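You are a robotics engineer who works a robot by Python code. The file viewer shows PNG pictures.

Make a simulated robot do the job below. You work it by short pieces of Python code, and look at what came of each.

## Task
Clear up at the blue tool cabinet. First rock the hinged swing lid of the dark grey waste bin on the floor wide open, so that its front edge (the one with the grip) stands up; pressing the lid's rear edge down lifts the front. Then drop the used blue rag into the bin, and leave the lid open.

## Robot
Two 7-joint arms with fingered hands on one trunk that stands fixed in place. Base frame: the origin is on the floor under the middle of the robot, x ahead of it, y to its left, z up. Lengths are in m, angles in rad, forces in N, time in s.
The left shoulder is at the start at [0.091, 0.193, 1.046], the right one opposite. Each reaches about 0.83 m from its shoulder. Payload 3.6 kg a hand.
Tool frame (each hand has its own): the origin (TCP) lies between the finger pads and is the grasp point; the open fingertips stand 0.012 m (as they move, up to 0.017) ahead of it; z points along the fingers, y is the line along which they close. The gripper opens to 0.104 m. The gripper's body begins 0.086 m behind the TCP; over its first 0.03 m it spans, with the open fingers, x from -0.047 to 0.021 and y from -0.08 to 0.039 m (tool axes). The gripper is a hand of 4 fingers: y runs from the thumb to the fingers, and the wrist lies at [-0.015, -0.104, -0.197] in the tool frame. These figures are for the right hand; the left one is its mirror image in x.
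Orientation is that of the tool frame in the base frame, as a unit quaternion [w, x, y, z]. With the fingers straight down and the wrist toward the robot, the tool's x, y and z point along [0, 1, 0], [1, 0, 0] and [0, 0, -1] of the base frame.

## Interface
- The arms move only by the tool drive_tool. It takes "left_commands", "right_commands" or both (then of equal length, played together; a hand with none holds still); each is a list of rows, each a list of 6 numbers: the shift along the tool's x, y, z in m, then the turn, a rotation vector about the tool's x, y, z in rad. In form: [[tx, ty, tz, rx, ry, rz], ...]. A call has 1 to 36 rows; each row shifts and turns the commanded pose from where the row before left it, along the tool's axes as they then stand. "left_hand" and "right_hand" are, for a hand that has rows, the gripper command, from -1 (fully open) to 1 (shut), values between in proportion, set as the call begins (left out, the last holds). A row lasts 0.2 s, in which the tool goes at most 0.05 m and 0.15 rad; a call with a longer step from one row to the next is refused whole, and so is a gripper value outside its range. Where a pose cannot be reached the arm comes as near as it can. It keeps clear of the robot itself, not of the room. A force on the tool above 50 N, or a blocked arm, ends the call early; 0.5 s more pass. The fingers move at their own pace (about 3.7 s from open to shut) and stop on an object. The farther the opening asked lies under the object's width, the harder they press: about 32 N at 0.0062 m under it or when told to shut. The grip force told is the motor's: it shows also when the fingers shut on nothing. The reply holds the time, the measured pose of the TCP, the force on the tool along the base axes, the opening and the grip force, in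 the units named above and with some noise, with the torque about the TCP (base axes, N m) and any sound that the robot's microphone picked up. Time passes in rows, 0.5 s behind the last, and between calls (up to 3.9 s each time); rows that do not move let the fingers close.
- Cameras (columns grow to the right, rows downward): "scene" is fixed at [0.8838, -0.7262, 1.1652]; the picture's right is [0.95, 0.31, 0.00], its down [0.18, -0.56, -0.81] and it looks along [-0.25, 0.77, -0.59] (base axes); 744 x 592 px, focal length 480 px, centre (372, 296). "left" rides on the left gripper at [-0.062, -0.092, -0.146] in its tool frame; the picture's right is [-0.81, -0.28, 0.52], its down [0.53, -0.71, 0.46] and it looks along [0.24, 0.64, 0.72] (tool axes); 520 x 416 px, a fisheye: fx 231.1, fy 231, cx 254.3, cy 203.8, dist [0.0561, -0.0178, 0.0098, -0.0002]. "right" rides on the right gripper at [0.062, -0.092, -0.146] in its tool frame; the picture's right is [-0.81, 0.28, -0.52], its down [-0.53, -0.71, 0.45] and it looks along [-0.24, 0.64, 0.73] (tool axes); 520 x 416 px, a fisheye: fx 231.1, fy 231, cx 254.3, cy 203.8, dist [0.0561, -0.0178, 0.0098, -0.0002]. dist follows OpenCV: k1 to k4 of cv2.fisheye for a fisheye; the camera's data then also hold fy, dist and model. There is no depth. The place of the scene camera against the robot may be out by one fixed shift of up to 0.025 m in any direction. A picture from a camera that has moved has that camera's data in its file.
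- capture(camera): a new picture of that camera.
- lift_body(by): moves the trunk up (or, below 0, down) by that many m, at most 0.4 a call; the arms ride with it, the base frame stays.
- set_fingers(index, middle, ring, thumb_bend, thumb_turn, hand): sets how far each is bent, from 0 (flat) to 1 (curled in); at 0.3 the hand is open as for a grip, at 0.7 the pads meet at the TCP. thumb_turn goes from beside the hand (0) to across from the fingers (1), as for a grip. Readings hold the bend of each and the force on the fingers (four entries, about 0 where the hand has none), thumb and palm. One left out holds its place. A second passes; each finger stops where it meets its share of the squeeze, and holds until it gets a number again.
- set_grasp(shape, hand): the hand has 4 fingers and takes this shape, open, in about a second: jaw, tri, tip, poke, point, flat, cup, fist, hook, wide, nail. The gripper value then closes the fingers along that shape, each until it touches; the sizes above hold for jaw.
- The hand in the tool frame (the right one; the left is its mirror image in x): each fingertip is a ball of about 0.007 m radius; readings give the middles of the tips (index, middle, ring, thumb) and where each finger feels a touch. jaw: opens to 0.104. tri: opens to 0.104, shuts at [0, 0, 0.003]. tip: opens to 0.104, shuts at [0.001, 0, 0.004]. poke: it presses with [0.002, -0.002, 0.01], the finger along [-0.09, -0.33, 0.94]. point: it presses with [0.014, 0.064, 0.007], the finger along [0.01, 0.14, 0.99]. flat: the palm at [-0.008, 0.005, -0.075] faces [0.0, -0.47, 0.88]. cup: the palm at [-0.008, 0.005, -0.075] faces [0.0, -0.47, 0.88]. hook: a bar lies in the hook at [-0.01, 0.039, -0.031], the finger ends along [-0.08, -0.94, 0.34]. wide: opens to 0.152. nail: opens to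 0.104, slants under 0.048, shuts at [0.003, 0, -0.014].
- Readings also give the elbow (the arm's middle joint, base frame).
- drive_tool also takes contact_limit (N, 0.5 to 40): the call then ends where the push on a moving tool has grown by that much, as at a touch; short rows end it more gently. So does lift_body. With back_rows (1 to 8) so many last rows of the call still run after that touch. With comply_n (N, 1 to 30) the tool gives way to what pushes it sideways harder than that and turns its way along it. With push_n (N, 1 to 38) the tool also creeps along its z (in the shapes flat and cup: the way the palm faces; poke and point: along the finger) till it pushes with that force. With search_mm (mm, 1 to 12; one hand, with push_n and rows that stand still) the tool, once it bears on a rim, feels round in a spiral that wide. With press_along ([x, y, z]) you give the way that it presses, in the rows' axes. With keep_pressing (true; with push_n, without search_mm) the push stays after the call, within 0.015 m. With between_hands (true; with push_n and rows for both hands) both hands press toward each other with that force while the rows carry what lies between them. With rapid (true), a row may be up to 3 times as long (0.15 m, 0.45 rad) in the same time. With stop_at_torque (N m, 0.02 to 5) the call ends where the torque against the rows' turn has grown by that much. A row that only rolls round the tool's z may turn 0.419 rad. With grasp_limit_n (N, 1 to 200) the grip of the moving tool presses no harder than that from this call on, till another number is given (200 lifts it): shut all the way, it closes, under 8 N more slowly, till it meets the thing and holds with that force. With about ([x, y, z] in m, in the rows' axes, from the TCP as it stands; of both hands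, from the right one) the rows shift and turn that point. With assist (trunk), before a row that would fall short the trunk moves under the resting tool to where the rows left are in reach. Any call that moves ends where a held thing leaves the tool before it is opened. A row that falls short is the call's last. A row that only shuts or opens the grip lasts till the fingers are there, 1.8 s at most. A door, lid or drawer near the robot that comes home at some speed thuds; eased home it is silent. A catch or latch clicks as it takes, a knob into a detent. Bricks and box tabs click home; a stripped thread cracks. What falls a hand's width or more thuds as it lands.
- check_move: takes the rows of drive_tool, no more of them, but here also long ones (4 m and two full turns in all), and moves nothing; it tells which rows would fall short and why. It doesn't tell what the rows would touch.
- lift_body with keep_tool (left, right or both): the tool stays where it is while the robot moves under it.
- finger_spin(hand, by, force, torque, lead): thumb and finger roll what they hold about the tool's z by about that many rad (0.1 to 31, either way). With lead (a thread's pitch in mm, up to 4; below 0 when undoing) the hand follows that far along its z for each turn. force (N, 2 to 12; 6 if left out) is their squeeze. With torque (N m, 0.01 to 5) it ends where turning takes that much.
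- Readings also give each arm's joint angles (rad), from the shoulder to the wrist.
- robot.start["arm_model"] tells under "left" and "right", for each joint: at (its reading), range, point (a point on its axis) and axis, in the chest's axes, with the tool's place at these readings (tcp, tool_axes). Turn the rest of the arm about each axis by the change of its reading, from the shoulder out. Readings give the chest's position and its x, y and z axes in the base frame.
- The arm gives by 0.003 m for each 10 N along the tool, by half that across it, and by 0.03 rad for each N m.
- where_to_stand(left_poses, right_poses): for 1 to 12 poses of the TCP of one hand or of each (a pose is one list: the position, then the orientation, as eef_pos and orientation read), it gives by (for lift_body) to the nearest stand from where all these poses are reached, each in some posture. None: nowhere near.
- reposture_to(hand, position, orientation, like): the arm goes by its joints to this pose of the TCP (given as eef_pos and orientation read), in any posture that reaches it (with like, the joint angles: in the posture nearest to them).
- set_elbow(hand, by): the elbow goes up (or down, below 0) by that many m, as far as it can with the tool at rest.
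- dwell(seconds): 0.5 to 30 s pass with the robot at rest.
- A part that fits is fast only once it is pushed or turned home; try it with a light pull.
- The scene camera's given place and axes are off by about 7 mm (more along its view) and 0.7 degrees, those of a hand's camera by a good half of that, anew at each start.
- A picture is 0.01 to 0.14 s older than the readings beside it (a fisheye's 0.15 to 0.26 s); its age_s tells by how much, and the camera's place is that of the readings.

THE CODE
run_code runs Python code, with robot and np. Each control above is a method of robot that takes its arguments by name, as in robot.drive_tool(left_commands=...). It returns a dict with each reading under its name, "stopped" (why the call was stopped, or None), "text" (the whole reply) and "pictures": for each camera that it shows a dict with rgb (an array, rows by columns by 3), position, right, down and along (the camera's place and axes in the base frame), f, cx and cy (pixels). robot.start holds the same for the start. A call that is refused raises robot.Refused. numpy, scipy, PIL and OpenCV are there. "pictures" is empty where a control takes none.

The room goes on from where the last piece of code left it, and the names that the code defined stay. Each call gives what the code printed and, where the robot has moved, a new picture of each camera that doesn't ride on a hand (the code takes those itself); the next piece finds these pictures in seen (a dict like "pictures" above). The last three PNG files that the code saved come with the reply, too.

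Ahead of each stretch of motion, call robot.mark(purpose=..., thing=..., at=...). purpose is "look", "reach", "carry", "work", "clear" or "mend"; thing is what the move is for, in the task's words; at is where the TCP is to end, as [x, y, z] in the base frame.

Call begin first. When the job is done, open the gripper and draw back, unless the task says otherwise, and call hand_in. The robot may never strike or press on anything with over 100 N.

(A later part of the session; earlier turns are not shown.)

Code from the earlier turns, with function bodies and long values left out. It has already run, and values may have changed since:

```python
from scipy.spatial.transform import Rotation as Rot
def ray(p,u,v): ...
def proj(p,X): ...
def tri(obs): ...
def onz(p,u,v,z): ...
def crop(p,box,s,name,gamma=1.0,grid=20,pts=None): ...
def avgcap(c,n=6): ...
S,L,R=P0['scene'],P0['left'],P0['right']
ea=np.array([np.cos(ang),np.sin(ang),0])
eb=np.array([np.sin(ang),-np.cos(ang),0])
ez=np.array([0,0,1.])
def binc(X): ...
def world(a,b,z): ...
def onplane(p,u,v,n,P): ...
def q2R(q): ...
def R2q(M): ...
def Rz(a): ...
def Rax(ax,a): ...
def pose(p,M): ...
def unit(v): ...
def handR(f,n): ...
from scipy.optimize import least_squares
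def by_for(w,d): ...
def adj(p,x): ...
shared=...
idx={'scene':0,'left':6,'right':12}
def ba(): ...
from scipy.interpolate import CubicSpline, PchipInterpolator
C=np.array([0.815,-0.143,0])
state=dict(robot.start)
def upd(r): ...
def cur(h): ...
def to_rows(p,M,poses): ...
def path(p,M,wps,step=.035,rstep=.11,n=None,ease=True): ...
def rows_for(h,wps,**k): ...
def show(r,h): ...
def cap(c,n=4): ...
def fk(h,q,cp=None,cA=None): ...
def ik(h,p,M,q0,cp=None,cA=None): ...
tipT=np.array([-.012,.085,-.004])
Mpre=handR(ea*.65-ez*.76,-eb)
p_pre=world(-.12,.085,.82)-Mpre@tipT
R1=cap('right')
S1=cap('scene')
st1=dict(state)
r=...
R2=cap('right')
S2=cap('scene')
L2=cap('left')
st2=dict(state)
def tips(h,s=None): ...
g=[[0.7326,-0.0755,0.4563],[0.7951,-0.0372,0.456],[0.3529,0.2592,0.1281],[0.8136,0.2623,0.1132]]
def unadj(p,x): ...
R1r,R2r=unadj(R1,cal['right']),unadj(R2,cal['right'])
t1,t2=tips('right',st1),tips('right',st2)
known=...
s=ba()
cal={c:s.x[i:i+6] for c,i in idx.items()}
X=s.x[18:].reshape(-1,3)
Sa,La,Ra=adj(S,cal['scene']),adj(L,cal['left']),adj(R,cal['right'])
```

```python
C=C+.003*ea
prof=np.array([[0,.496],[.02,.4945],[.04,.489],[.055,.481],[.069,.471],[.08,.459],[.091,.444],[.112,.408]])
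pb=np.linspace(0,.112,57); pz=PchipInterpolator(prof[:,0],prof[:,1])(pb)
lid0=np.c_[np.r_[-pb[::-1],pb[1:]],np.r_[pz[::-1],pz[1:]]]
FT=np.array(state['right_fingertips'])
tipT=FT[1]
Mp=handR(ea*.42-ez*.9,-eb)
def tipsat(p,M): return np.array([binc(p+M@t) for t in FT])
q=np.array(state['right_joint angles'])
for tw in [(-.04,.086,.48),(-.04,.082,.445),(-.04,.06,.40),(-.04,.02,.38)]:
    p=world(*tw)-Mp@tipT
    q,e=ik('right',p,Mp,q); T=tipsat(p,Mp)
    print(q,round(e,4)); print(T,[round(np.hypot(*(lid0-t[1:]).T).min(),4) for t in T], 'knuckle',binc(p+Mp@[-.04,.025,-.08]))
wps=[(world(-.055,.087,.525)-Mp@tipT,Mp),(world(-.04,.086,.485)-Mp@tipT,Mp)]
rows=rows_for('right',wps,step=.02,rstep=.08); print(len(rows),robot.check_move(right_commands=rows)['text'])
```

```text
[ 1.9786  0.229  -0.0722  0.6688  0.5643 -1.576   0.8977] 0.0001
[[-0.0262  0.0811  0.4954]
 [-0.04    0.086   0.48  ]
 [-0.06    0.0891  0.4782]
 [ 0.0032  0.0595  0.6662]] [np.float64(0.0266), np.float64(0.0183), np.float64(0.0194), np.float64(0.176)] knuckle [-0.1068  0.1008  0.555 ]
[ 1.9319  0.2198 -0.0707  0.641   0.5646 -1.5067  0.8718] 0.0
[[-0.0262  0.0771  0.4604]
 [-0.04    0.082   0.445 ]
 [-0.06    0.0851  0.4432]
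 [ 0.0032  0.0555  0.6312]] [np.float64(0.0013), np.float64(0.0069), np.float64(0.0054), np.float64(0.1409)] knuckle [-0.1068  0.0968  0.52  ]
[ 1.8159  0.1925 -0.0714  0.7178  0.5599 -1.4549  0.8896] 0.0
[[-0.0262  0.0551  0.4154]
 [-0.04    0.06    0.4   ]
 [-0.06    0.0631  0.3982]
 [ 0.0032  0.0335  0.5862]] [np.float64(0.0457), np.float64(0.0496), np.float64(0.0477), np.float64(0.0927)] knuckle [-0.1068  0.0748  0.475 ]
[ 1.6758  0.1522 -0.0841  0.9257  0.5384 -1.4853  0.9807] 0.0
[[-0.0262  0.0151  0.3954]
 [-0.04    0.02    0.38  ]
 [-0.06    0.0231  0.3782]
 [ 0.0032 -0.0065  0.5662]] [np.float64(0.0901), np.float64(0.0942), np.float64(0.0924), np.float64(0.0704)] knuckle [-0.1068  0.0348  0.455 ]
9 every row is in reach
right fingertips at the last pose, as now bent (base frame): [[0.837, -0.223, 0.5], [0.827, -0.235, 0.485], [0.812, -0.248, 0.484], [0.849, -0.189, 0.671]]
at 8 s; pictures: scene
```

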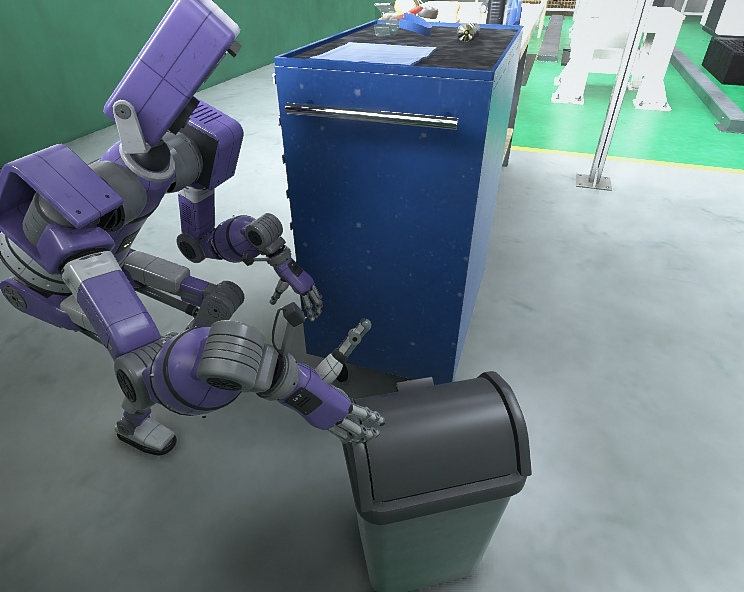

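```python
Mp=handR(ea*.47-ez*.88,-eb); A0=-.012
def tp(a,b,z,M=None):
    M=Mp if M is None else M
    return (world(a,b,z)-M@tipT,M)
wps=[tp(A0-.02,.087,.525),tp(A0,.086,.482)]
rows=rows_for('right',wps,step=.02,rstep=.08)
rows2=to_rows(*wps[-1],path(*wps[-1],[tp(A0,.080,.440)],step=.004,ease=False))
ck=robot.check_move(right_commands=rows+rows2)['text']; print(ck)
if ck.startswith('every row'):
    robot.mark(purpose='reach',thing="rear edge of the waste bin's swing lid",at=wps[-1][0].tolist())
    r=upd(robot.drive_tool(right_commands=rows)); show(r,'right'); print([binc(t) for t in tips('right')])
    tgt=tp(A0,.080,.440)
    robot.mark(purpose='work',thing="rear edge of the waste bin's swing lid",at=tgt[0].tolist())
    r=upd(robot.drive_tool(right_commands=rows_for('right',[tgt],step=.004,ease=False),contact_limit=3.5)); show(r,'right'); print([binc(t) for t in tips('right')])
    R3=cap('right'); S3=cap('scene'); st3=dict(state)
    crop(R3,(0,0,520,416),2.2,'a.png',.7,grid=40,pts=tips('right'))
    crop(S3,(300,300,560,560),4.5,'c.png',.7,pts=tips('right'))
```

```text
every row is in reach
right fingertips at the last pose, as now bent (base frame): [[0.857, -0.204, 0.456], [0.848, -0.215, 0.44], [0.833, -0.228, 0.437], [0.862, -0.175, 0.628]]
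t 10.7 stopped None
  right_eef_pos [0.8037, -0.1745, 0.5402]
  right_orientation [-0.424, 0.833, 0.336, 0.113]
  right_force [1.1, -0.3, -0.3]
  right_torque [0.0, 0.02, 0.03]
  right_finger_gap 0.161
  right_gripper_force 0.1
  right_shape fingers
  right_bend [0.17, 0.15, 0.14, 0.04, 0.04]
  right_finger forces [0.0, 0.0, 0.0, 0.0, 0.1, 0.0]
  right_fingertips [[0.0084, 0.0759, -0.0058], [-0.0112, 0.0842, -0.0027], [-0.0301, 0.0814, -0.0097], [0.1067, -0.0428, -0.0877]]
  right_joint angles [2.033, 0.201, -0.087, 0.55, 0.585, -1.464, 0.864]
  right_elbow [0.4569, -0.2511, 0.6973]
  right joints allow a turn about the tool's z of [0.0, -0.873]
  trunk travel left (down, up) [-0.009, 0.527]
  chest position [0.1471, 0.0001, 0.7946]
  chest axes [[0.6734, 0.0, -0.7393], [0.0, 1.0, 0.0], [0.7393, 0.0, 0.6734]]
[array([0.0024, 0.0779, 0.4999]), array([-0.011 ,  0.0815,  0.4834]), array([-0.0309,  0.0847,  0.4806]), array([0.0216, 0.0536, 0.6716])]
t 13.5 stopped None
  right_eef_pos [0.8023, -0.1778, 0.497]
  right_orientation [-0.427, 0.833, 0.335, 0.111]
  right_force [0.4, 0.2, 0.0]
  right_torque [-0.03, 0.02, 0.02]
  right_finger_gap 0.1608
  right_gripper_force 0.4
  right_shape fingers
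  right_bend [0.16, 0.14, 0.14, 0.04, 0.04]
  right_finger forces [0.0, 0.3, 0.0, 0.0, 0.0, 0.0]
  right_fingertips [[0.008, 0.0775, -0.0064], [-0.0112, 0.0852, -0.0035], [-0.0301, 0.0814, -0.0097], [0.1067, -0.0428, -0.0877]]
  right_touch [None, [-0.012, 0.0826, 0.002], None, None]
  right_joint angles [2.054, 0.19, -0.079, 0.356, 0.588, -1.328, 0.773]
  right_elbow [0.4596, -0.2496, 0.7043]
  right joints allow a turn about the tool's z of [0.0, -0.698]
  trunk travel left (down, up) [-0.009, 0.527]
  chest position [0.1471, 0.0001, 0.7946]
  chest axes [[0.6734, 0.0, -0.7393], [0.0, 1.0, 0.0], [0.7393, 0.0, 0.6734]]
[array([-0.0006,  0.0812,  0.4553]), array([-0.0139,  0.0845,  0.4396]), array([-0.0339,  0.0864,  0.4369]), array([0.0191, 0.0565, 0.628 ])]
at 14 s; pictures: scene, a.png, c.png
```

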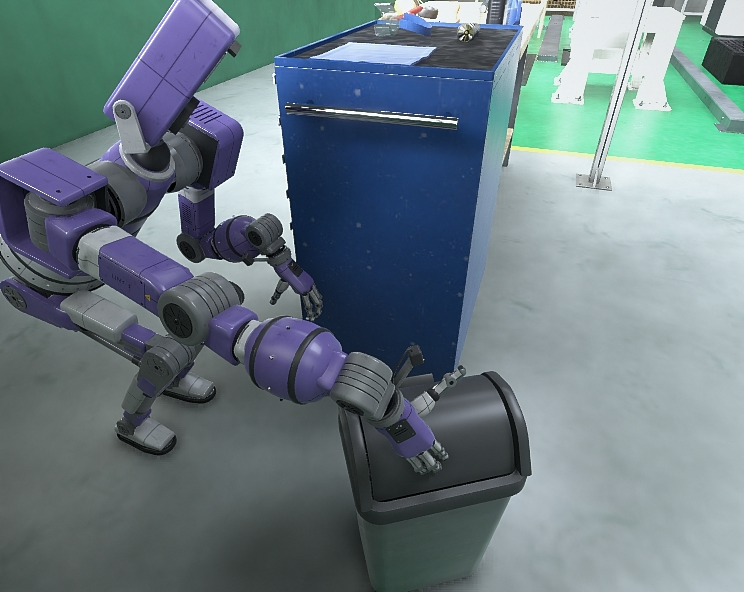

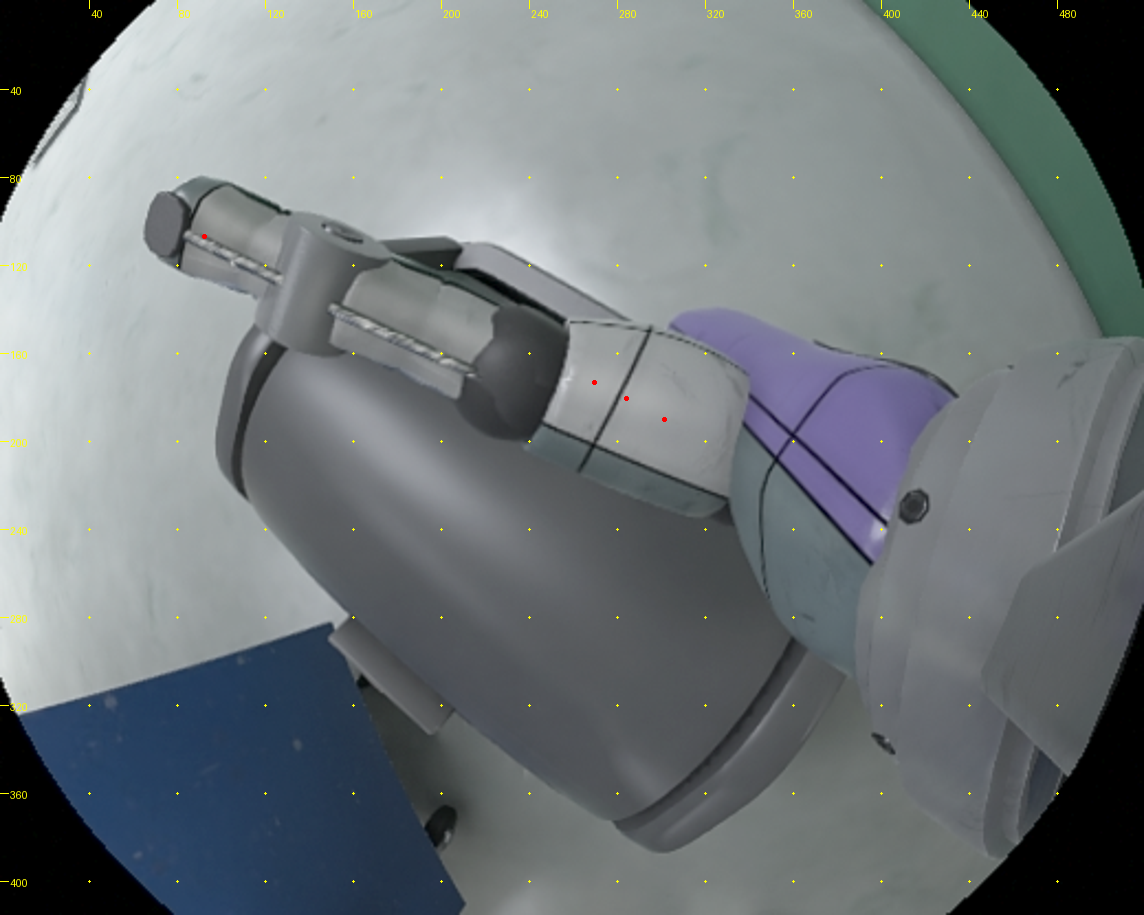

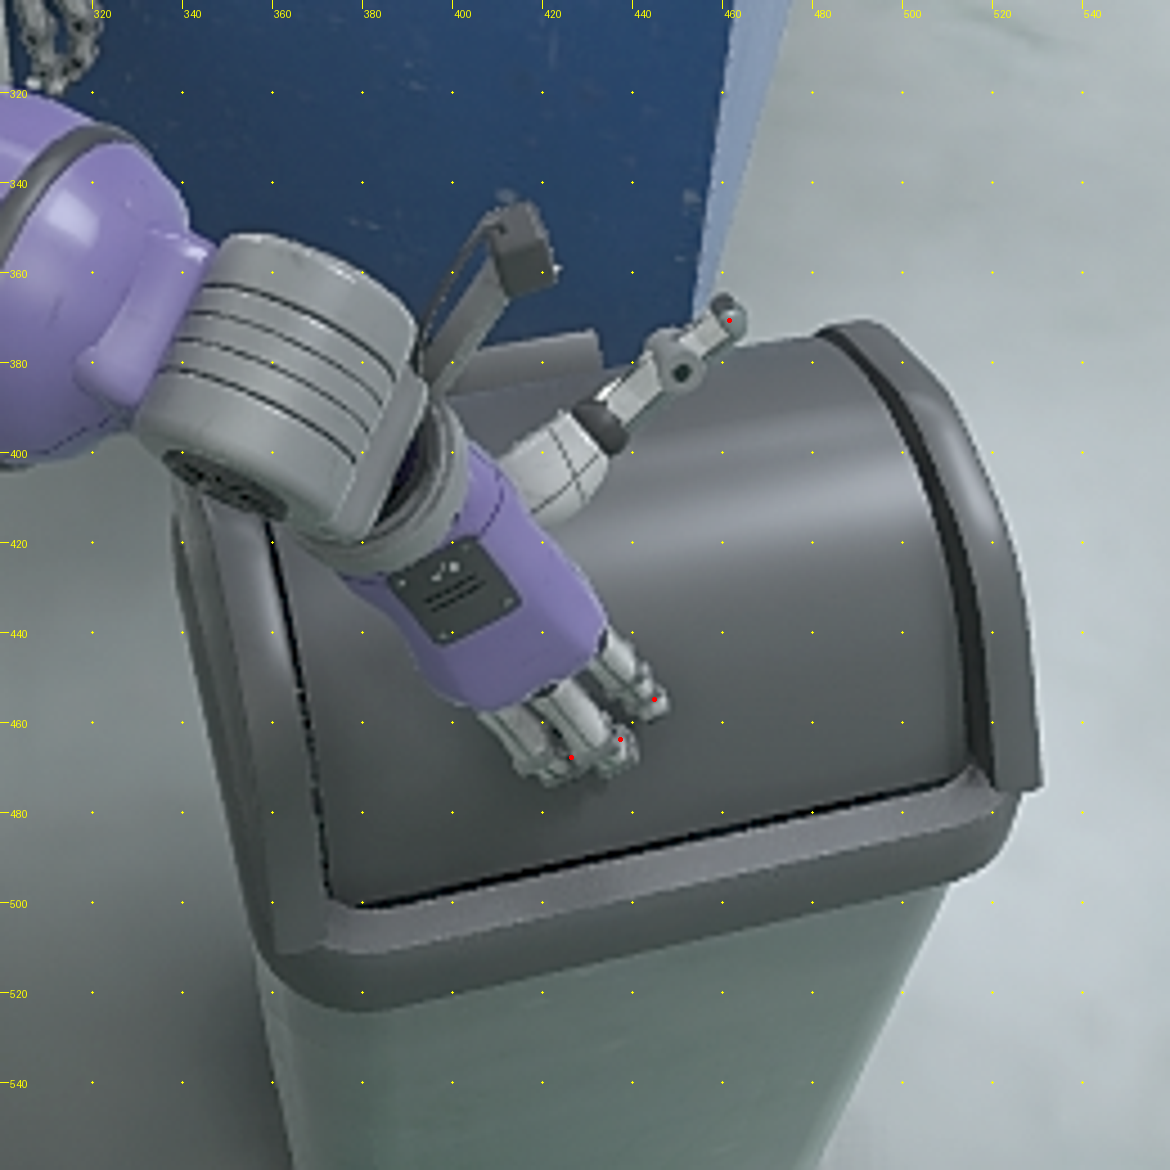

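```python
Xg,e=tri([(S3,431.5,372.7),(R3,148.3,289.5)]); print(binc(Xg),e)
print(binc(tri([(Sa,431.5,376.5),(adj(R2r,cal['right']),174.5,237)])[0]))
def rotlid(P,zh,th):
    P=np.array(P,float)-[0,zh]; c,s_=np.cos(np.radians(th)),np.sin(np.radians(th))
    return np.stack([P[...,0]*c+P[...,1]*s_,-P[...,0]*s_+P[...,1]*c+zh],-1)
for zh in [.42,.44,.46,.48]:
    for th in [4,7,10]:
        print(zh,th,rotlid([-.1,.456],zh,th),round(np.hypot(*(rotlid(lid0,zh,th)-[.0845,.4396]).T).min(),4))
crop(S3,(460,350,550,490),8,'a.png',.7,grid=10,pts=[world(.13,*p) for p in rotlid(lid0,.46,7)[::6]])
crop(R3,(80,120,240,350),5,'b.png',.7,pts=[world(.13,*p) for p in rotlid(lid0,.46,7)[::6]])
```

```text
[ 0.0336 -0.0935  0.4741] [array([ 0.2, -0.3]), array([0.6, 0. ])]
[ 0.0364 -0.0987  0.4572]
0.42 4 [-0.0972  0.4629] 0.0059
0.42 7 [-0.0949  0.4679] 0.0047
0.42 10 [-0.0922  0.4728] 0.0034
0.44 4 [-0.0986  0.4629] 0.0047
0.44 7 [-0.0973  0.4681] 0.0025
0.44 10 [-0.0957  0.4731] 0.0008
0.46 4 [-0.1    0.463] 0.0037
0.46 7 [-0.0997  0.4682] 0.0012
0.46 10 [-0.0992  0.4734] 0.0028
0.48 4 [-0.1014  0.463 ] 0.0029
0.48 7 [-0.1022  0.4684] 0.002
0.48 10 [-0.1026  0.4737] 0.0056
at 14 s; pictures: a.png, b.png
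```

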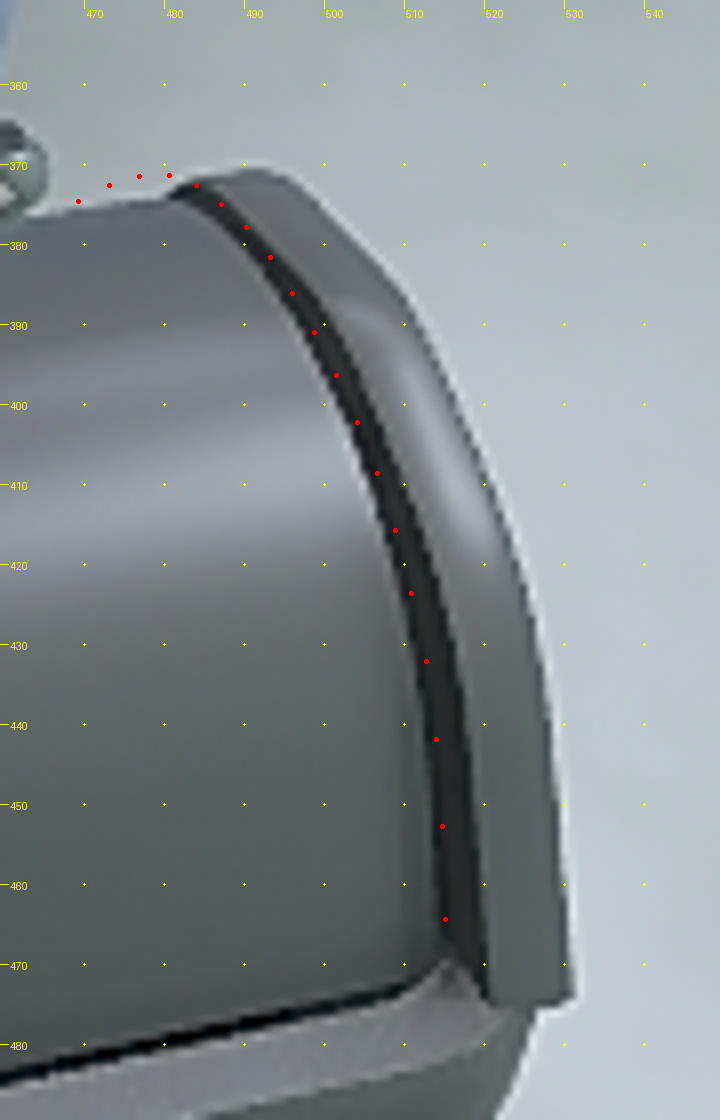

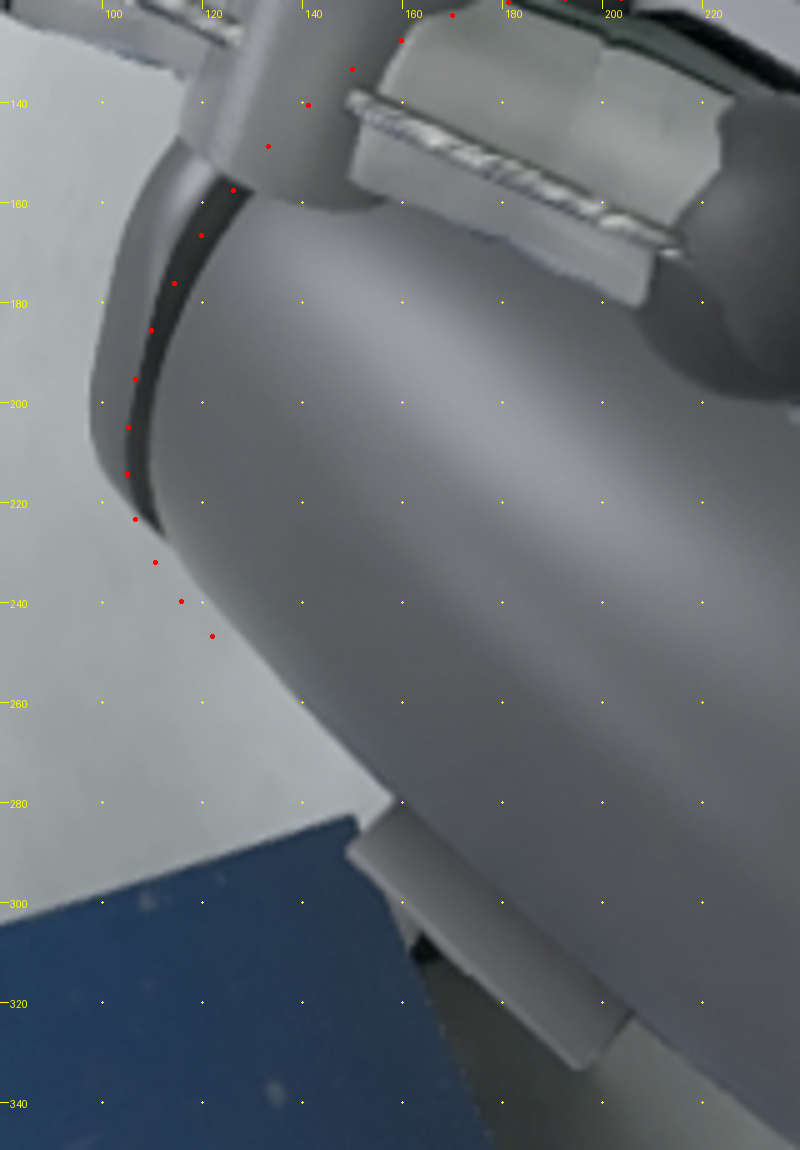

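```python
def arcposes(t0,zh,dth,n,shrink=0,a1=None,tilt=0,M0=None):
    M0=Mp if M0 is None else M0
    out=[]
    for i in range(1,n+1):
        f=i/n; bz=rotlid(t0[1:],zh,dth*f); v=bz-[0,zh]; bz=np.array([0,zh])+v*(1-shrink*f/np.linalg.norm(v))
        a=t0[0] if a1 is None else t0[0]+(a1-t0[0])*f
        out.append(tp(a,bz[0],bz[1],Rax(ea,tilt*f)@M0))
    return out
p,M=cur('right'); t0=binc(p+M@tipT); print(t0)
ps=arcposes(t0,.436,27,10,shrink=.003,M0=M)
rows=to_rows(p,M,ps)
ck=robot.check_move(right_commands=rows)['text']; print(ck)
if ck.startswith('every row'):
    robot.mark(purpose='work',thing="rear edge of the waste bin's swing lid",at=ps[-1][0].tolist())
    r=upd(robot.drive_tool(right_commands=rows,contact_limit=3.0)); show(r,'right'); print([binc(t) for t in tips('right')])
    R4=cap('right'); S4=cap('scene'); st4=dict(state)
    crop(R4,(0,0,520,416),2.2,'a.png',.7,grid=20,pts=tips('right'))
    crop(S4,(300,300,560,560),4.5,'c.png',.7,pts=tips('right'))
```

```text
[-0.014   0.0832  0.4398]
every row is in reach
right fingertips at the last pose, as now bent (base frame): [[0.854, -0.201, 0.417], [0.845, -0.212, 0.402], [0.829, -0.224, 0.399], [0.859, -0.171, 0.59]]
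t 16.0 stopped None
  right_eef_pos [0.7975, -0.1679, 0.4593]
  right_orientation [-0.427, 0.833, 0.335, 0.109]
  right_force [-0.1, 1.1, -0.4]
  right_torque [0.0, 0.01, 0.0]
  right_finger_gap 0.1608
  right_gripper_force 0.1
  right_shape fingers
  right_bend [0.16, 0.14, 0.14, 0.04, 0.04]
  right_finger forces [0.1, 0.1, 0.1, 0.0, 0.0, 0.0]
  right_fingertips [[0.008, 0.0775, -0.0064], [-0.0096, 0.0862, -0.0052], [-0.0301, 0.0814, -0.0097], [0.1067, -0.0428, -0.0877]]
  right_joint angles [2.0, 0.185, -0.154, 0.346, 0.665, -1.255, 0.77]
  right_elbow [0.4564, -0.2478, 0.6846]
  right joints allow a turn about the tool's z of [0.0, -0.698]
  trunk travel left (down, up) [-0.009, 0.527]
  chest position [0.1474, -0.0004, 0.7942]
  chest axes [[0.6735, 0.0, -0.7392], [0.0, 1.0, 0.0], [0.7392, 0.0, 0.6735]]
[array([0.0005, 0.0702, 0.4175]), array([-0.0118,  0.0754,  0.403 ]), array([-0.033 ,  0.0754,  0.3992]), array([0.0207, 0.0456, 0.5901])]
at 16 s; pictures: scene, a.png, c.png
```

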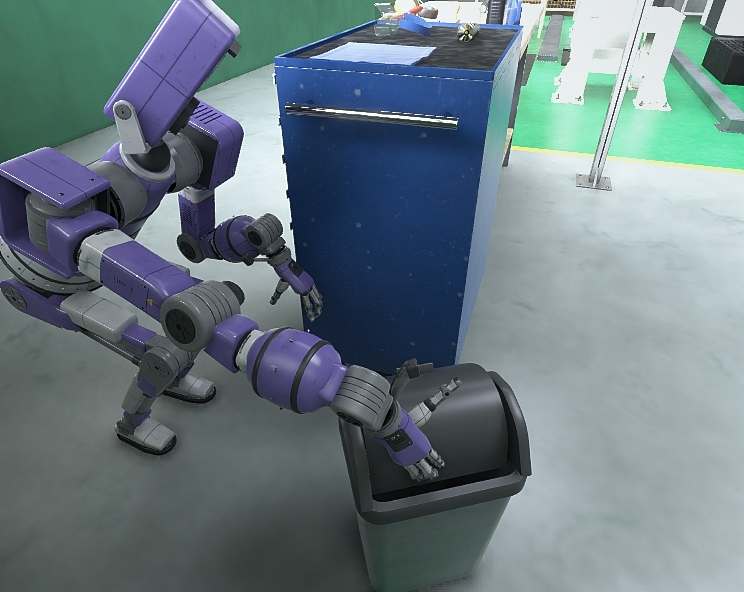

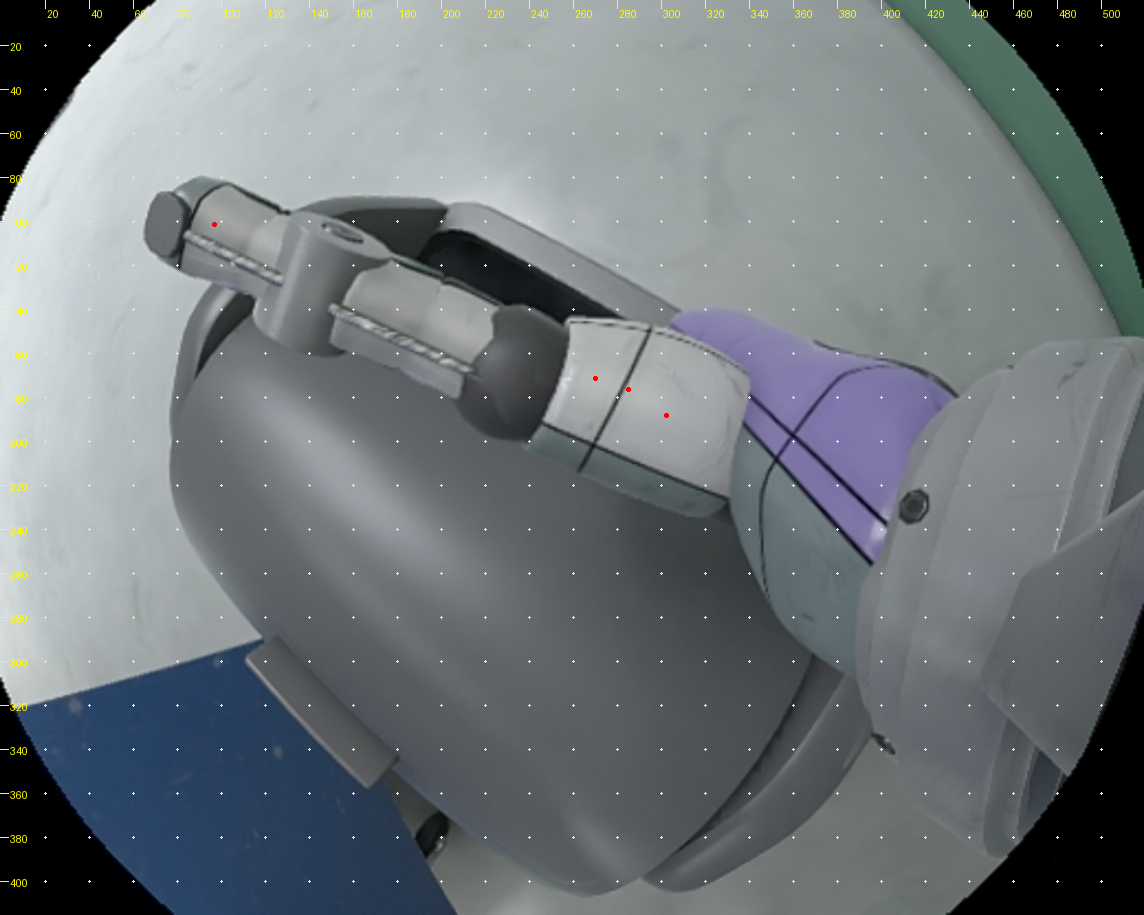

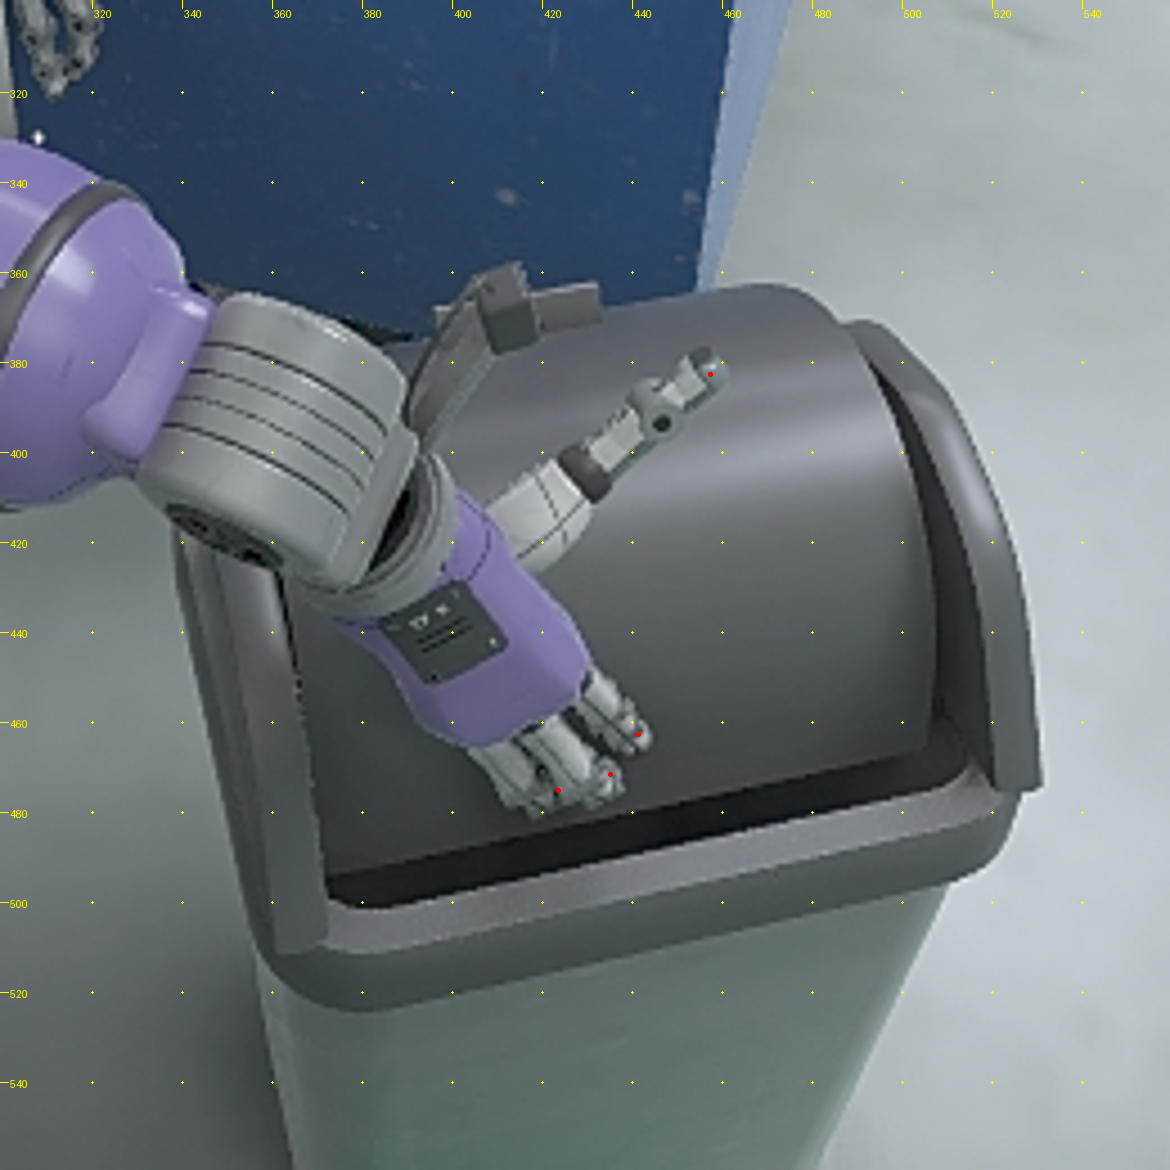

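```python
def hinge(g1,g0=np.array([-.0993,.4566])):
    zh=((g1@g1)-(g0@g0))/(2*(g1[1]-g0[1]))
    th=np.degrees(np.arctan2(g1[1]-zh,-g1[0])-np.arctan2(g0[1]-zh,-g0[0])); return zh,th
for o in [[(S4,432,362),(R4,111,298)],[(S4,396,368),(R4,166,357)]]:
    Xg,e=tri(o); print(binc(Xg),e,hinge(binc(Xg)[1:]))
print([binc(onplane(S4,u,v,ea,world(.127,0,0)))[1:] for u,v in [(505,465),(507,445),(506,425),(502,403),(494,381),(485,369)]])
```

```text
[ 0.0347 -0.0992  0.4965] [array([0.1, 0.2]), array([-0.2,  0.4])] (np.float64(0.47622419142281186), np.float64(22.719008354822375))
[-0.0323 -0.12    0.4767] [array([ 0.1, -0.5]), array([ 1. , -0.3])] (np.float64(0.5798557153179149), np.float64(10.466838528698103))
[array([0.0758, 0.3774]), array([0.0665, 0.4248]), array([0.0493, 0.4601]), array([0.0224, 0.4889]), array([-0.0174,  0.5052]), array([-0.056 ,  0.4989])]
at 16 s; pictures: none, as the robot has not moved
```

```python
def lidpt(a,bz,zh,th): return world(a,*rotlid(bz,zh,th))
G0=[-.0995,.4562]
def fitlid(obs,curves=[],x0=(.46,25),fixzh=None):
    def f(x):
        zh=x[0] if fixzh is None else fixzh
        r=[]
        for p,a,bz,uv,sg in obs: r+=list((proj(p,lidpt(a,bz,zh,x[1]))-uv)/sg)
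        for p,a,uvs,sg in curves:
            Q=proj(p,np.array([world(a,*b) for b in rotlid(lid0,zh,x[1])]))
            Q=np.array([np.interp(np.linspace(0,len(Q)-1,2000),np.arange(len(Q)),Q[:,k]) for k in (0,1)]).T
            r+=[np.hypot(*(Q-uv).T).min()/sg for uv in uvs]
        return r
    s=least_squares(f,x0,x_scale=[.01,5],diff_step=1e-3); return s.x,np.round(s.fun,1)
obs=[(S4,.036,G0,(432,362),1),(S4,-.0365,G0,(396,368),1),(R4,.036,G0,(111,298),3),(R4,-.0365,G0,(166,357),3)]
print(fitlid(obs))
print(fitlid(obs+[(S4,.128,[.112,.408],(505,465),1.5)]))
print(fitlid(obs,[(S4,.128,[(507,445),(506,425),(502,403),(494,381),(485,369),(475,363)],1),(R4,.128,[(90,165),(80,187),(77,210),(82,235),(100,263)],3)]))
for zh in [.44,.46,.47,.48,.49]:
    for th in [20,25,30,35]:
        Lr=rotlid(lid0,zh,th)
        print(zh,th,rotlid(G0,zh,th),Lr[-1],'surface b at .4175',np.interp(.4175,Lr[:60:-1,1],Lr[:60:-1,0]).round(4), proj(S4,world(.128,*Lr[-1])).round(0), proj(S4,lidpt(.036,G0,zh,th)).round(0))
```

```text
(array([ 0.4832, 20.8964]), array([ 0. ,  0. ,  0.7, -0.1,  0. ,  0.4,  0.7,  0.4]))
(array([ 0.4868, 20.5206]), array([-0.2, -0.3,  0.5, -0.4,  0. ,  0.6,  0.6,  0.6,  0.3,  1.2]))
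(array([ 0.5163, 14.8338]), array([-1.8,  0.5, -0.7,  0.3,  1.5,  1.6,  1.4,  0.5,  1.1,  0.8,  0.1,
        1. ,  0.1,  0.7,  0.4,  0.7,  1.1,  0.8,  4. ]))
0.44 20 [-0.088   0.4893] [0.0943 0.3716] surface b at .4175 0.0856 [509. 475.] [434. 369.]
0.44 25 [-0.0833  0.4967] [0.088  0.3637] surface b at .4175 0.0819 [507. 475.] [435. 368.]
0.44 30 [-0.0781  0.5038] [0.081  0.3563] surface b at .4175 0.0786 [505. 474.] [437. 367.]
0.44 35 [-0.0722  0.5103] [0.0734 0.3495] surface b at .4175 0.0757 [502. 473.] [438. 366.]
0.46 20 [-0.0948  0.4905] [0.0875 0.3728] surface b at .4175 0.0791 [508. 472.] [433. 366.]
0.46 25 [-0.0918  0.4986] [0.0795 0.3655] surface b at .4175 0.0739 [505. 470.] [434. 364.]
0.46 30 [-0.0881  0.5065] [0.071 0.359] surface b at .4175 0.069 [503. 469.] [435. 362.]
0.46 35 [-0.0837  0.514 ] [0.0619 0.3532] surface b at .4175 0.0646 [500. 466.] [436. 361.]
0.47 20 [-0.0982  0.4911] [0.084  0.3734] surface b at .4175 0.0758 [507. 470.] [433. 364.]
0.47 25 [-0.096   0.4995] [0.0753 0.3665] surface b at .4175 0.0698 [504. 468.] [433. 362.]
0.47 30 [-0.0931  0.5078] [0.066  0.3603] surface b at .4175 0.0642 [502. 466.] [434. 360.]
0.47 35 [-0.0894  0.5158] [0.0562 0.355 ] surface b at .4175 0.059 [499. 463.] [435. 358.]
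0.48 20 [-0.1016  0.4917] [0.0806 0.374 ] surface b at .4175 0.0726 [506. 468.] [432. 363.]
0.48 25 [-0.1002  0.5005] [0.0711 0.3674] surface b at .4175 0.0658 [503. 466.] [433. 360.]
0.48 30 [-0.0981  0.5091] [0.061  0.3616] surface b at .4175 0.0594 [501. 463.] [433. 358.]
0.48 35 [-0.0952  0.5176] [0.0504 0.3568] surface b at .4175 0.0534 [498. 460.] [434. 356.]
0.49 20 [-0.1051  0.4923] [0.0772 0.3746] surface b at .4175 0.0693 [506. 466.] [432. 362.]
0.49 25 [-0.1045  0.5014] [0.0669 0.3683] surface b at .4175 0.0617 [503. 464.] [432. 358.]
0.49 30 [-0.1031  0.5105] [0.056 0.363] surface b at .4175 0.0546 [500. 461.] [433. 356.]
0.49 35 [-0.1009  0.5194] [0.0447 0.3586] surface b at .4175 0.0478 [497. 457.] [433. 353.]
at 16 s; pictures: none, as the robot has not moved
```

```python
p,M=cur('right')
tgt=tp(-.016,.024,.398,Rax(ea,9)@Mp)
rows=rows_for('right',[tgt],step=.004,rstep=.02,n=12,ease=False)
ck=robot.check_move(right_commands=rows)['text']; print(ck)
if ck.startswith('every row'):
    robot.mark(purpose='work',thing="rear edge of the waste bin's swing lid",at=tgt[0].tolist())
    r=upd(robot.drive_tool(right_commands=rows,contact_limit=2.5)); show(r,'right'); print([binc(t) for t in tips('right')])
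    R5=cap('right'); S5=cap('scene'); st5=dict(state)
    crop(R5,(0,0,520,416),2.2,'a.png',.7,grid=20,pts=tips('right'))
    crop(S5,(300,300,560,560),4.5,'c.png',.7,pts=tips('right'))
```

```text
every row is in reach
right fingertips at the last pose, as now bent (base frame): [[0.828, -0.164, 0.414], [0.819, -0.173, 0.397], [0.801, -0.184, 0.395], [0.846, -0.157, 0.588]]
t 18.9 stopped None
  right_eef_pos [0.7756, -0.136, 0.4627]
  right_orientation [-0.495, 0.806, 0.307, 0.103]
  right_force [0.9, 0.1, 0.0]
  right_torque [-0.06, 0.03, -0.01]
  right_finger_gap 0.1614
  right_gripper_force 0.3
  right_shape fingers
  right_bend [0.15, 0.17, 0.14, 0.04, 0.04]
  right_finger forces [0.0, 0.6, 0.0, 0.0, 0.0, 0.0]
  right_fingertips [[0.008, 0.0778, -0.0068], [-0.01, 0.0807, -0.0007], [-0.0301, 0.0814, -0.0097], [0.1067, -0.0428, -0.0877]]
  right_touch [None, [-0.0096, 0.076, 0.0024], None, None]
  right_joint angles [1.88, 0.176, -0.096, 0.546, 0.724, -1.395, 0.88]
  right_elbow [0.4426, -0.2439, 0.65]
  right joints allow a turn about the tool's z of [0.175, -0.873]
  trunk travel left (down, up) [-0.009, 0.527]
  chest position [0.1475, -0.0004, 0.7942]
  chest axes [[0.6734, 0.0, -0.7393], [0.0, 1.0, 0.0], [0.7393, 0.0, 0.6734]]
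[array([-0.0016,  0.0251,  0.4126]), array([-0.0144,  0.0205,  0.399 ]), array([-0.0348,  0.0266,  0.3935]), array([0.0171, 0.0274, 0.5872])]
at 19 s; pictures: scene, a.png, c.png
```

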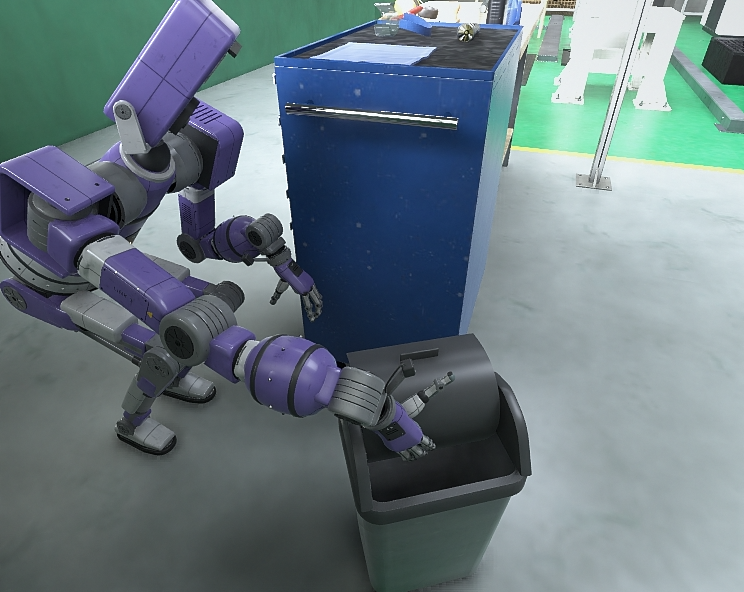

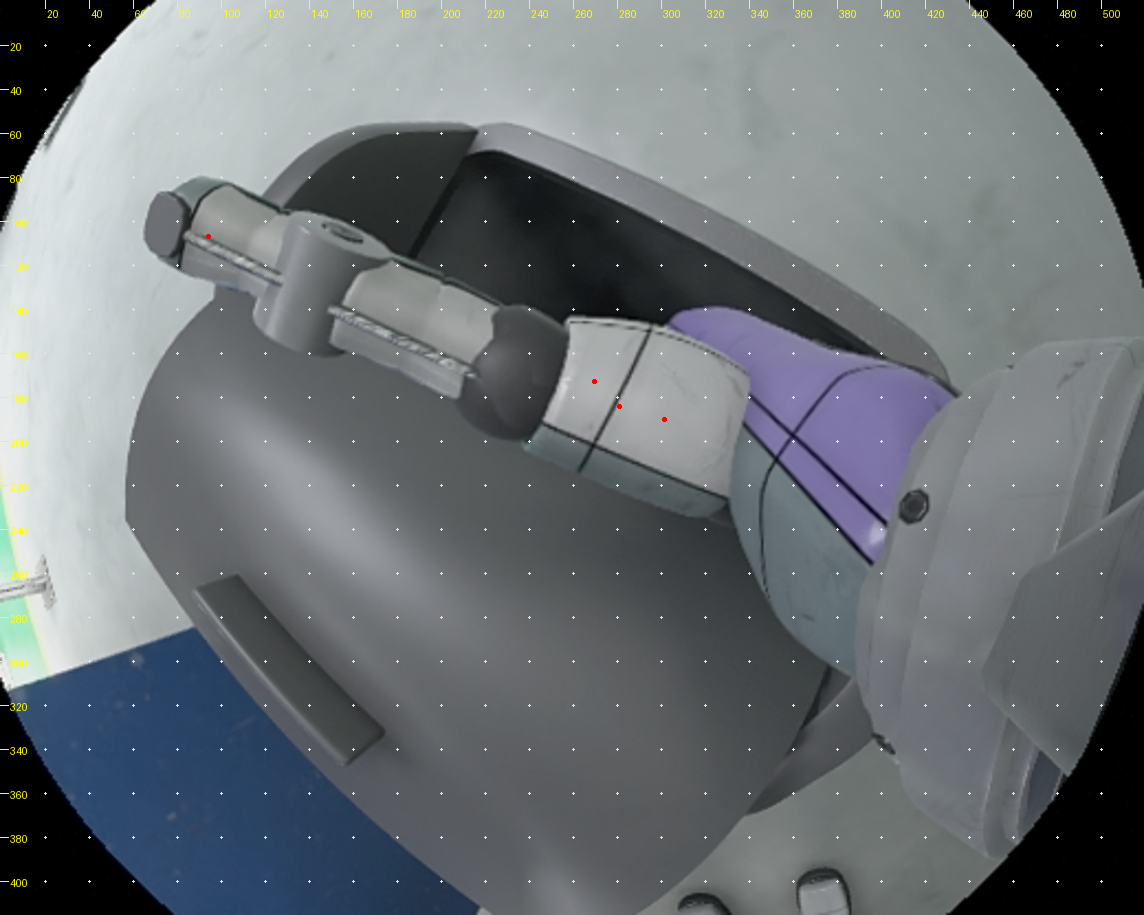

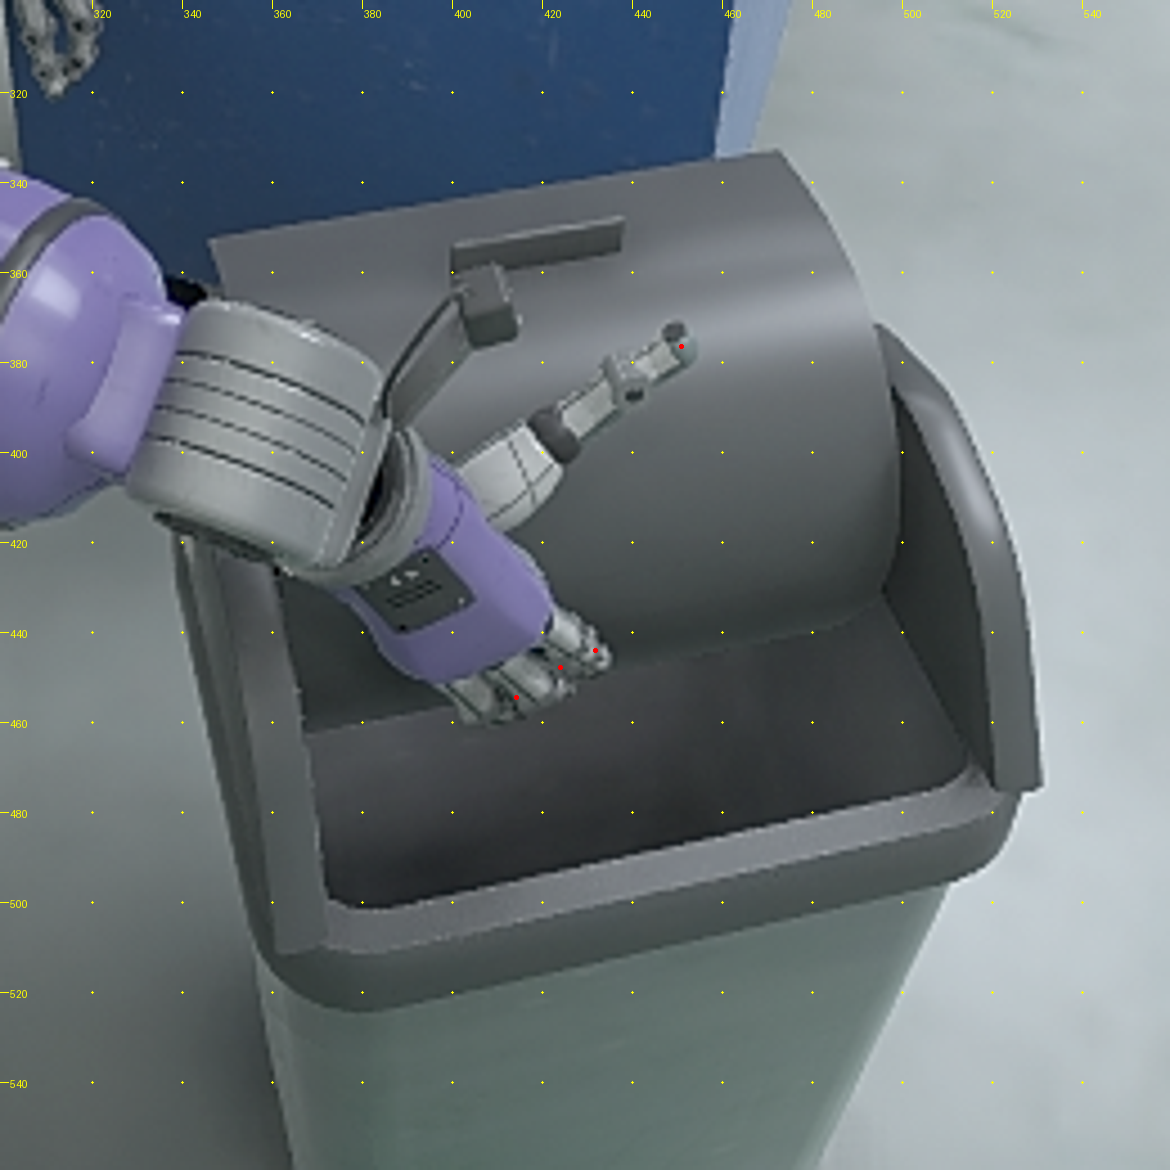

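```python
F0=[-.112,.406]
obs=[(S5,.036,G0,(438,347.5),1),(S5,-.0365,G0,(399.5,353.5),1),(R5,.036,G0,(87.5,267),3),(R5,-.0365,G0,(156.5,347),3),
 (S5,.128,F0,(472.5,332.5),1),(S5,-.128,F0,(345.5,352.5),1),(R5,.128,F0,(56,235),3)]
x,e=fitlid(obs,x0=(.48,50)); print(x,e)
print(rotlid([G0,F0,[0,.496],[.112,.406]],*x))
print([binc(onz(S5,u,v,.405)) for u,v in [(380,501),(505,475),(514,469),(497,434)]])
print([binc(onz(R5,u,v,.405)) for u,v in [(222,67),(300,101),(398,159),(210,70),(188,114)]])
```

```text
[ 0.4856 53.3618] [-0.4  0.6  0.9  0.6  0.   1.1  0.6  1.2 -0.3  0.3  1.8 -0.1 -1.   0.2]
[[-0.083   0.5479]
 [-0.1307  0.528 ]
 [ 0.0083  0.4918]
 [ 0.0029  0.3482]]
[array([-0.1211,  0.1088,  0.405 ]), array([0.1052, 0.1109, 0.405 ]), array([0.1262, 0.1035, 0.405 ]), array([0.1293, 0.0263, 0.405 ])]
[array([0.1187, 0.102 , 0.405 ]), array([0.0135, 0.1037, 0.405 ]), array([-0.0983,  0.1045,  0.405 ]), array([0.132 , 0.0929, 0.405 ]), array([0.1267, 0.0327, 0.405 ])]
at 19 s; pictures: none, as the robot has not moved
```

```python
ZH=.4856
def lidclear(P,th):
    b=binc(P)[1:]; c=rotlid([0,.39],ZH,th); return np.linalg.norm(b-c)-.0955
hp={'idx':[.008,.0778,-.0068],'mid':[-.011,.083,-.002],'ring':[-.03,.0814,-.0097],'palm':[-.008,.005,-.075],'palmfront':[.0,.022,-.062],'thenar':[.04,-.04,-.085],'thumb':[.107,-.043,-.088]}
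q=np.array(state['right_joint angles'])
for th,(a,b,z,tl) in [(53.4,(-.016,.024,.398,9)),(65,(-.016,.008,.403,15)),(75,(-.018,-.005,.408,21)),(82,(-.018,-.014,.412,26)),(90,(-.02,-.023,.416,32))]:
    p,M=tp(a,b,z,Rax(ea,tl)@Mp); q,e=ik('right',p,M,q)
    print(th,q,round(e,4),{k:round(float(lidclear(p+M@v,th)),4) for k,v in hp.items()})
    print('   ulnar',binc(p+M@[-.047,.025,-.08]),binc(p+M@[-.047,-.02,-.11]))
```

```text
53.4 [ 1.8842  0.1759 -0.0978  0.5434  0.7232 -1.3987  0.8782] 0.0 {'idx': 0.0073, 'mid': 0.0084, 'ring': 0.0133, 'palm': 0.0349, 'palmfront': 0.0281, 'thenar': 0.0638, 'thumb': 0.0954}
   ulnar [-0.0929  0.0493  0.4629] [-0.118   0.0473  0.5107]
65 [ 1.9422  0.1709 -0.0615  0.421   0.7681 -1.4191  0.8542] 0.0 {'idx': 0.0054, 'mid': 0.0067, 'ring': 0.0117, 'palm': 0.0322, 'palmfront': 0.0255, 'thenar': 0.0612, 'thumb': 0.093}
   ulnar [-0.0929  0.0399  0.4649] [-0.118   0.0429  0.5127]
75 [ 2.0416  0.1731 -0.0253  0.2062  0.8089 -1.4062  0.7917] 0.0014 {'idx': 0.0035, 'mid': 0.0052, 'ring': 0.0102, 'palm': 0.0297, 'palmfront': 0.0229, 'thenar': 0.0588, 'thumb': 0.0906}
   ulnar [-0.0949  0.0332  0.4662] [-0.12    0.0412  0.5134]
82 [ 2.0412  0.1813  0.0048  0.194   0.8427 -1.4452  0.8071] 0.0063 {'idx': 0.002, 'mid': 0.0038, 'ring': 0.0088, 'palm': 0.028, 'palmfront': 0.0212, 'thenar': 0.0574, 'thumb': 0.0892}
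   ulnar [-0.0949  0.0292  0.4666] [-0.12    0.0412  0.513 ]
90 [ 2.0289  0.194   0.0417  0.1939  0.8844 -1.4959  0.8307] 0.012 {'idx': 0.0016, 'mid': 0.0037, 'ring': 0.0087, 'palm': 0.0265, 'palmfront': 0.0199, 'thenar': 0.0556, 'thumb': 0.0875}
   ulnar [-0.0969  0.0256  0.4658] [-0.122   0.0425  0.5107]
at 19 s; pictures: none, as the robot has not moved
```

```python
tgt=tp(-.016,-.008,.410,Rax(ea,17)@Mp)
rows=rows_for('right',[tgt],n=11,ease=False)
ck=robot.check_move(right_commands=rows)['text']; print(ck)
if ck.startswith('every row'):
    robot.mark(purpose='work',thing="rear edge of the waste bin's swing lid",at=tgt[0].tolist())
    r=upd(robot.drive_tool(right_commands=rows,contact_limit=2.0)); show(r,'right'); print([binc(t) for t in tips('right')])
    R6=cap('right'); S6=cap('scene'); st6=dict(state)
    crop(R6,(0,0,520,416),2.2,'a.png',.7,grid=20,pts=tips('right'))
    crop(S6,(300,300,560,560),4.5,'c.png',.7,pts=[lidpt(.128,F0,ZH,t) for t in (50,60,70,80,90)]+[lidpt(.036,G0,ZH,t) for t in (50,60,70,80,90)])
```

```text
every row is in reach
right fingertips at the last pose, as now bent (base frame): [[0.812, -0.14, 0.426], [0.798, -0.141, 0.414], [0.783, -0.157, 0.408], [0.843, -0.152, 0.599]]
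t 20.7 stopped stopped in row 6 (right hand): the force on the tool changed by as much as was asked; the commanded pose now lies on the row's line, as far along as the tool got
  right_eef_pos [0.7714, -0.1315, 0.4723]
  right_orientation [-0.518, 0.796, 0.299, 0.096]
  right_force [0.9, -1.3, -0.9]
  right_torque [-0.1, 0.01, -0.11]
  right_finger_gap 0.1613
  right_gripper_force 0.9
  right_shape fingers
  right_bend [0.15, 0.16, 0.14, 0.04, 0.04]
  right_finger forces [1.4, 0.8, 0.0, 0.0, 0.1, 0.1]
  right_fingertips [[0.008, 0.0778, -0.0068], [-0.0091, 0.0825, -0.0017], [-0.0301, 0.0814, -0.0097], [0.1067, -0.0428, -0.0877]]
  right_touch [[0.0079, 0.0733, -0.0029], [-0.0093, 0.0781, 0.0018], None, None]
  right_joint angles [1.883, 0.176, -0.079, 0.555, 0.747, -1.438, 0.897]
  right_elbow [0.4426, -0.2439, 0.65]
  right joints allow a turn about the tool's z of [0.0, -1.047]
  trunk travel left (down, up) [-0.009, 0.527]
  chest position [0.1475, -0.0005, 0.7942]
  chest axes [[0.6734, 0.0001, -0.7393], [0.0, 1.0, 0.0001], [0.7393, -0.0001, 0.6734]]
  stopped in row 6 (right hand) the force on the tool changed by as much as was asked; the commanded pose now lies on the row's line, as far along as the tool got
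[array([-0.0028,  0.0162,  0.4194]), array([-0.0146,  0.0128,  0.4056]), array([-0.0361,  0.0168,  0.4003]), array([0.0166, 0.0278, 0.5935])]
at 21 s; pictures: scene, a.png, c.png
```

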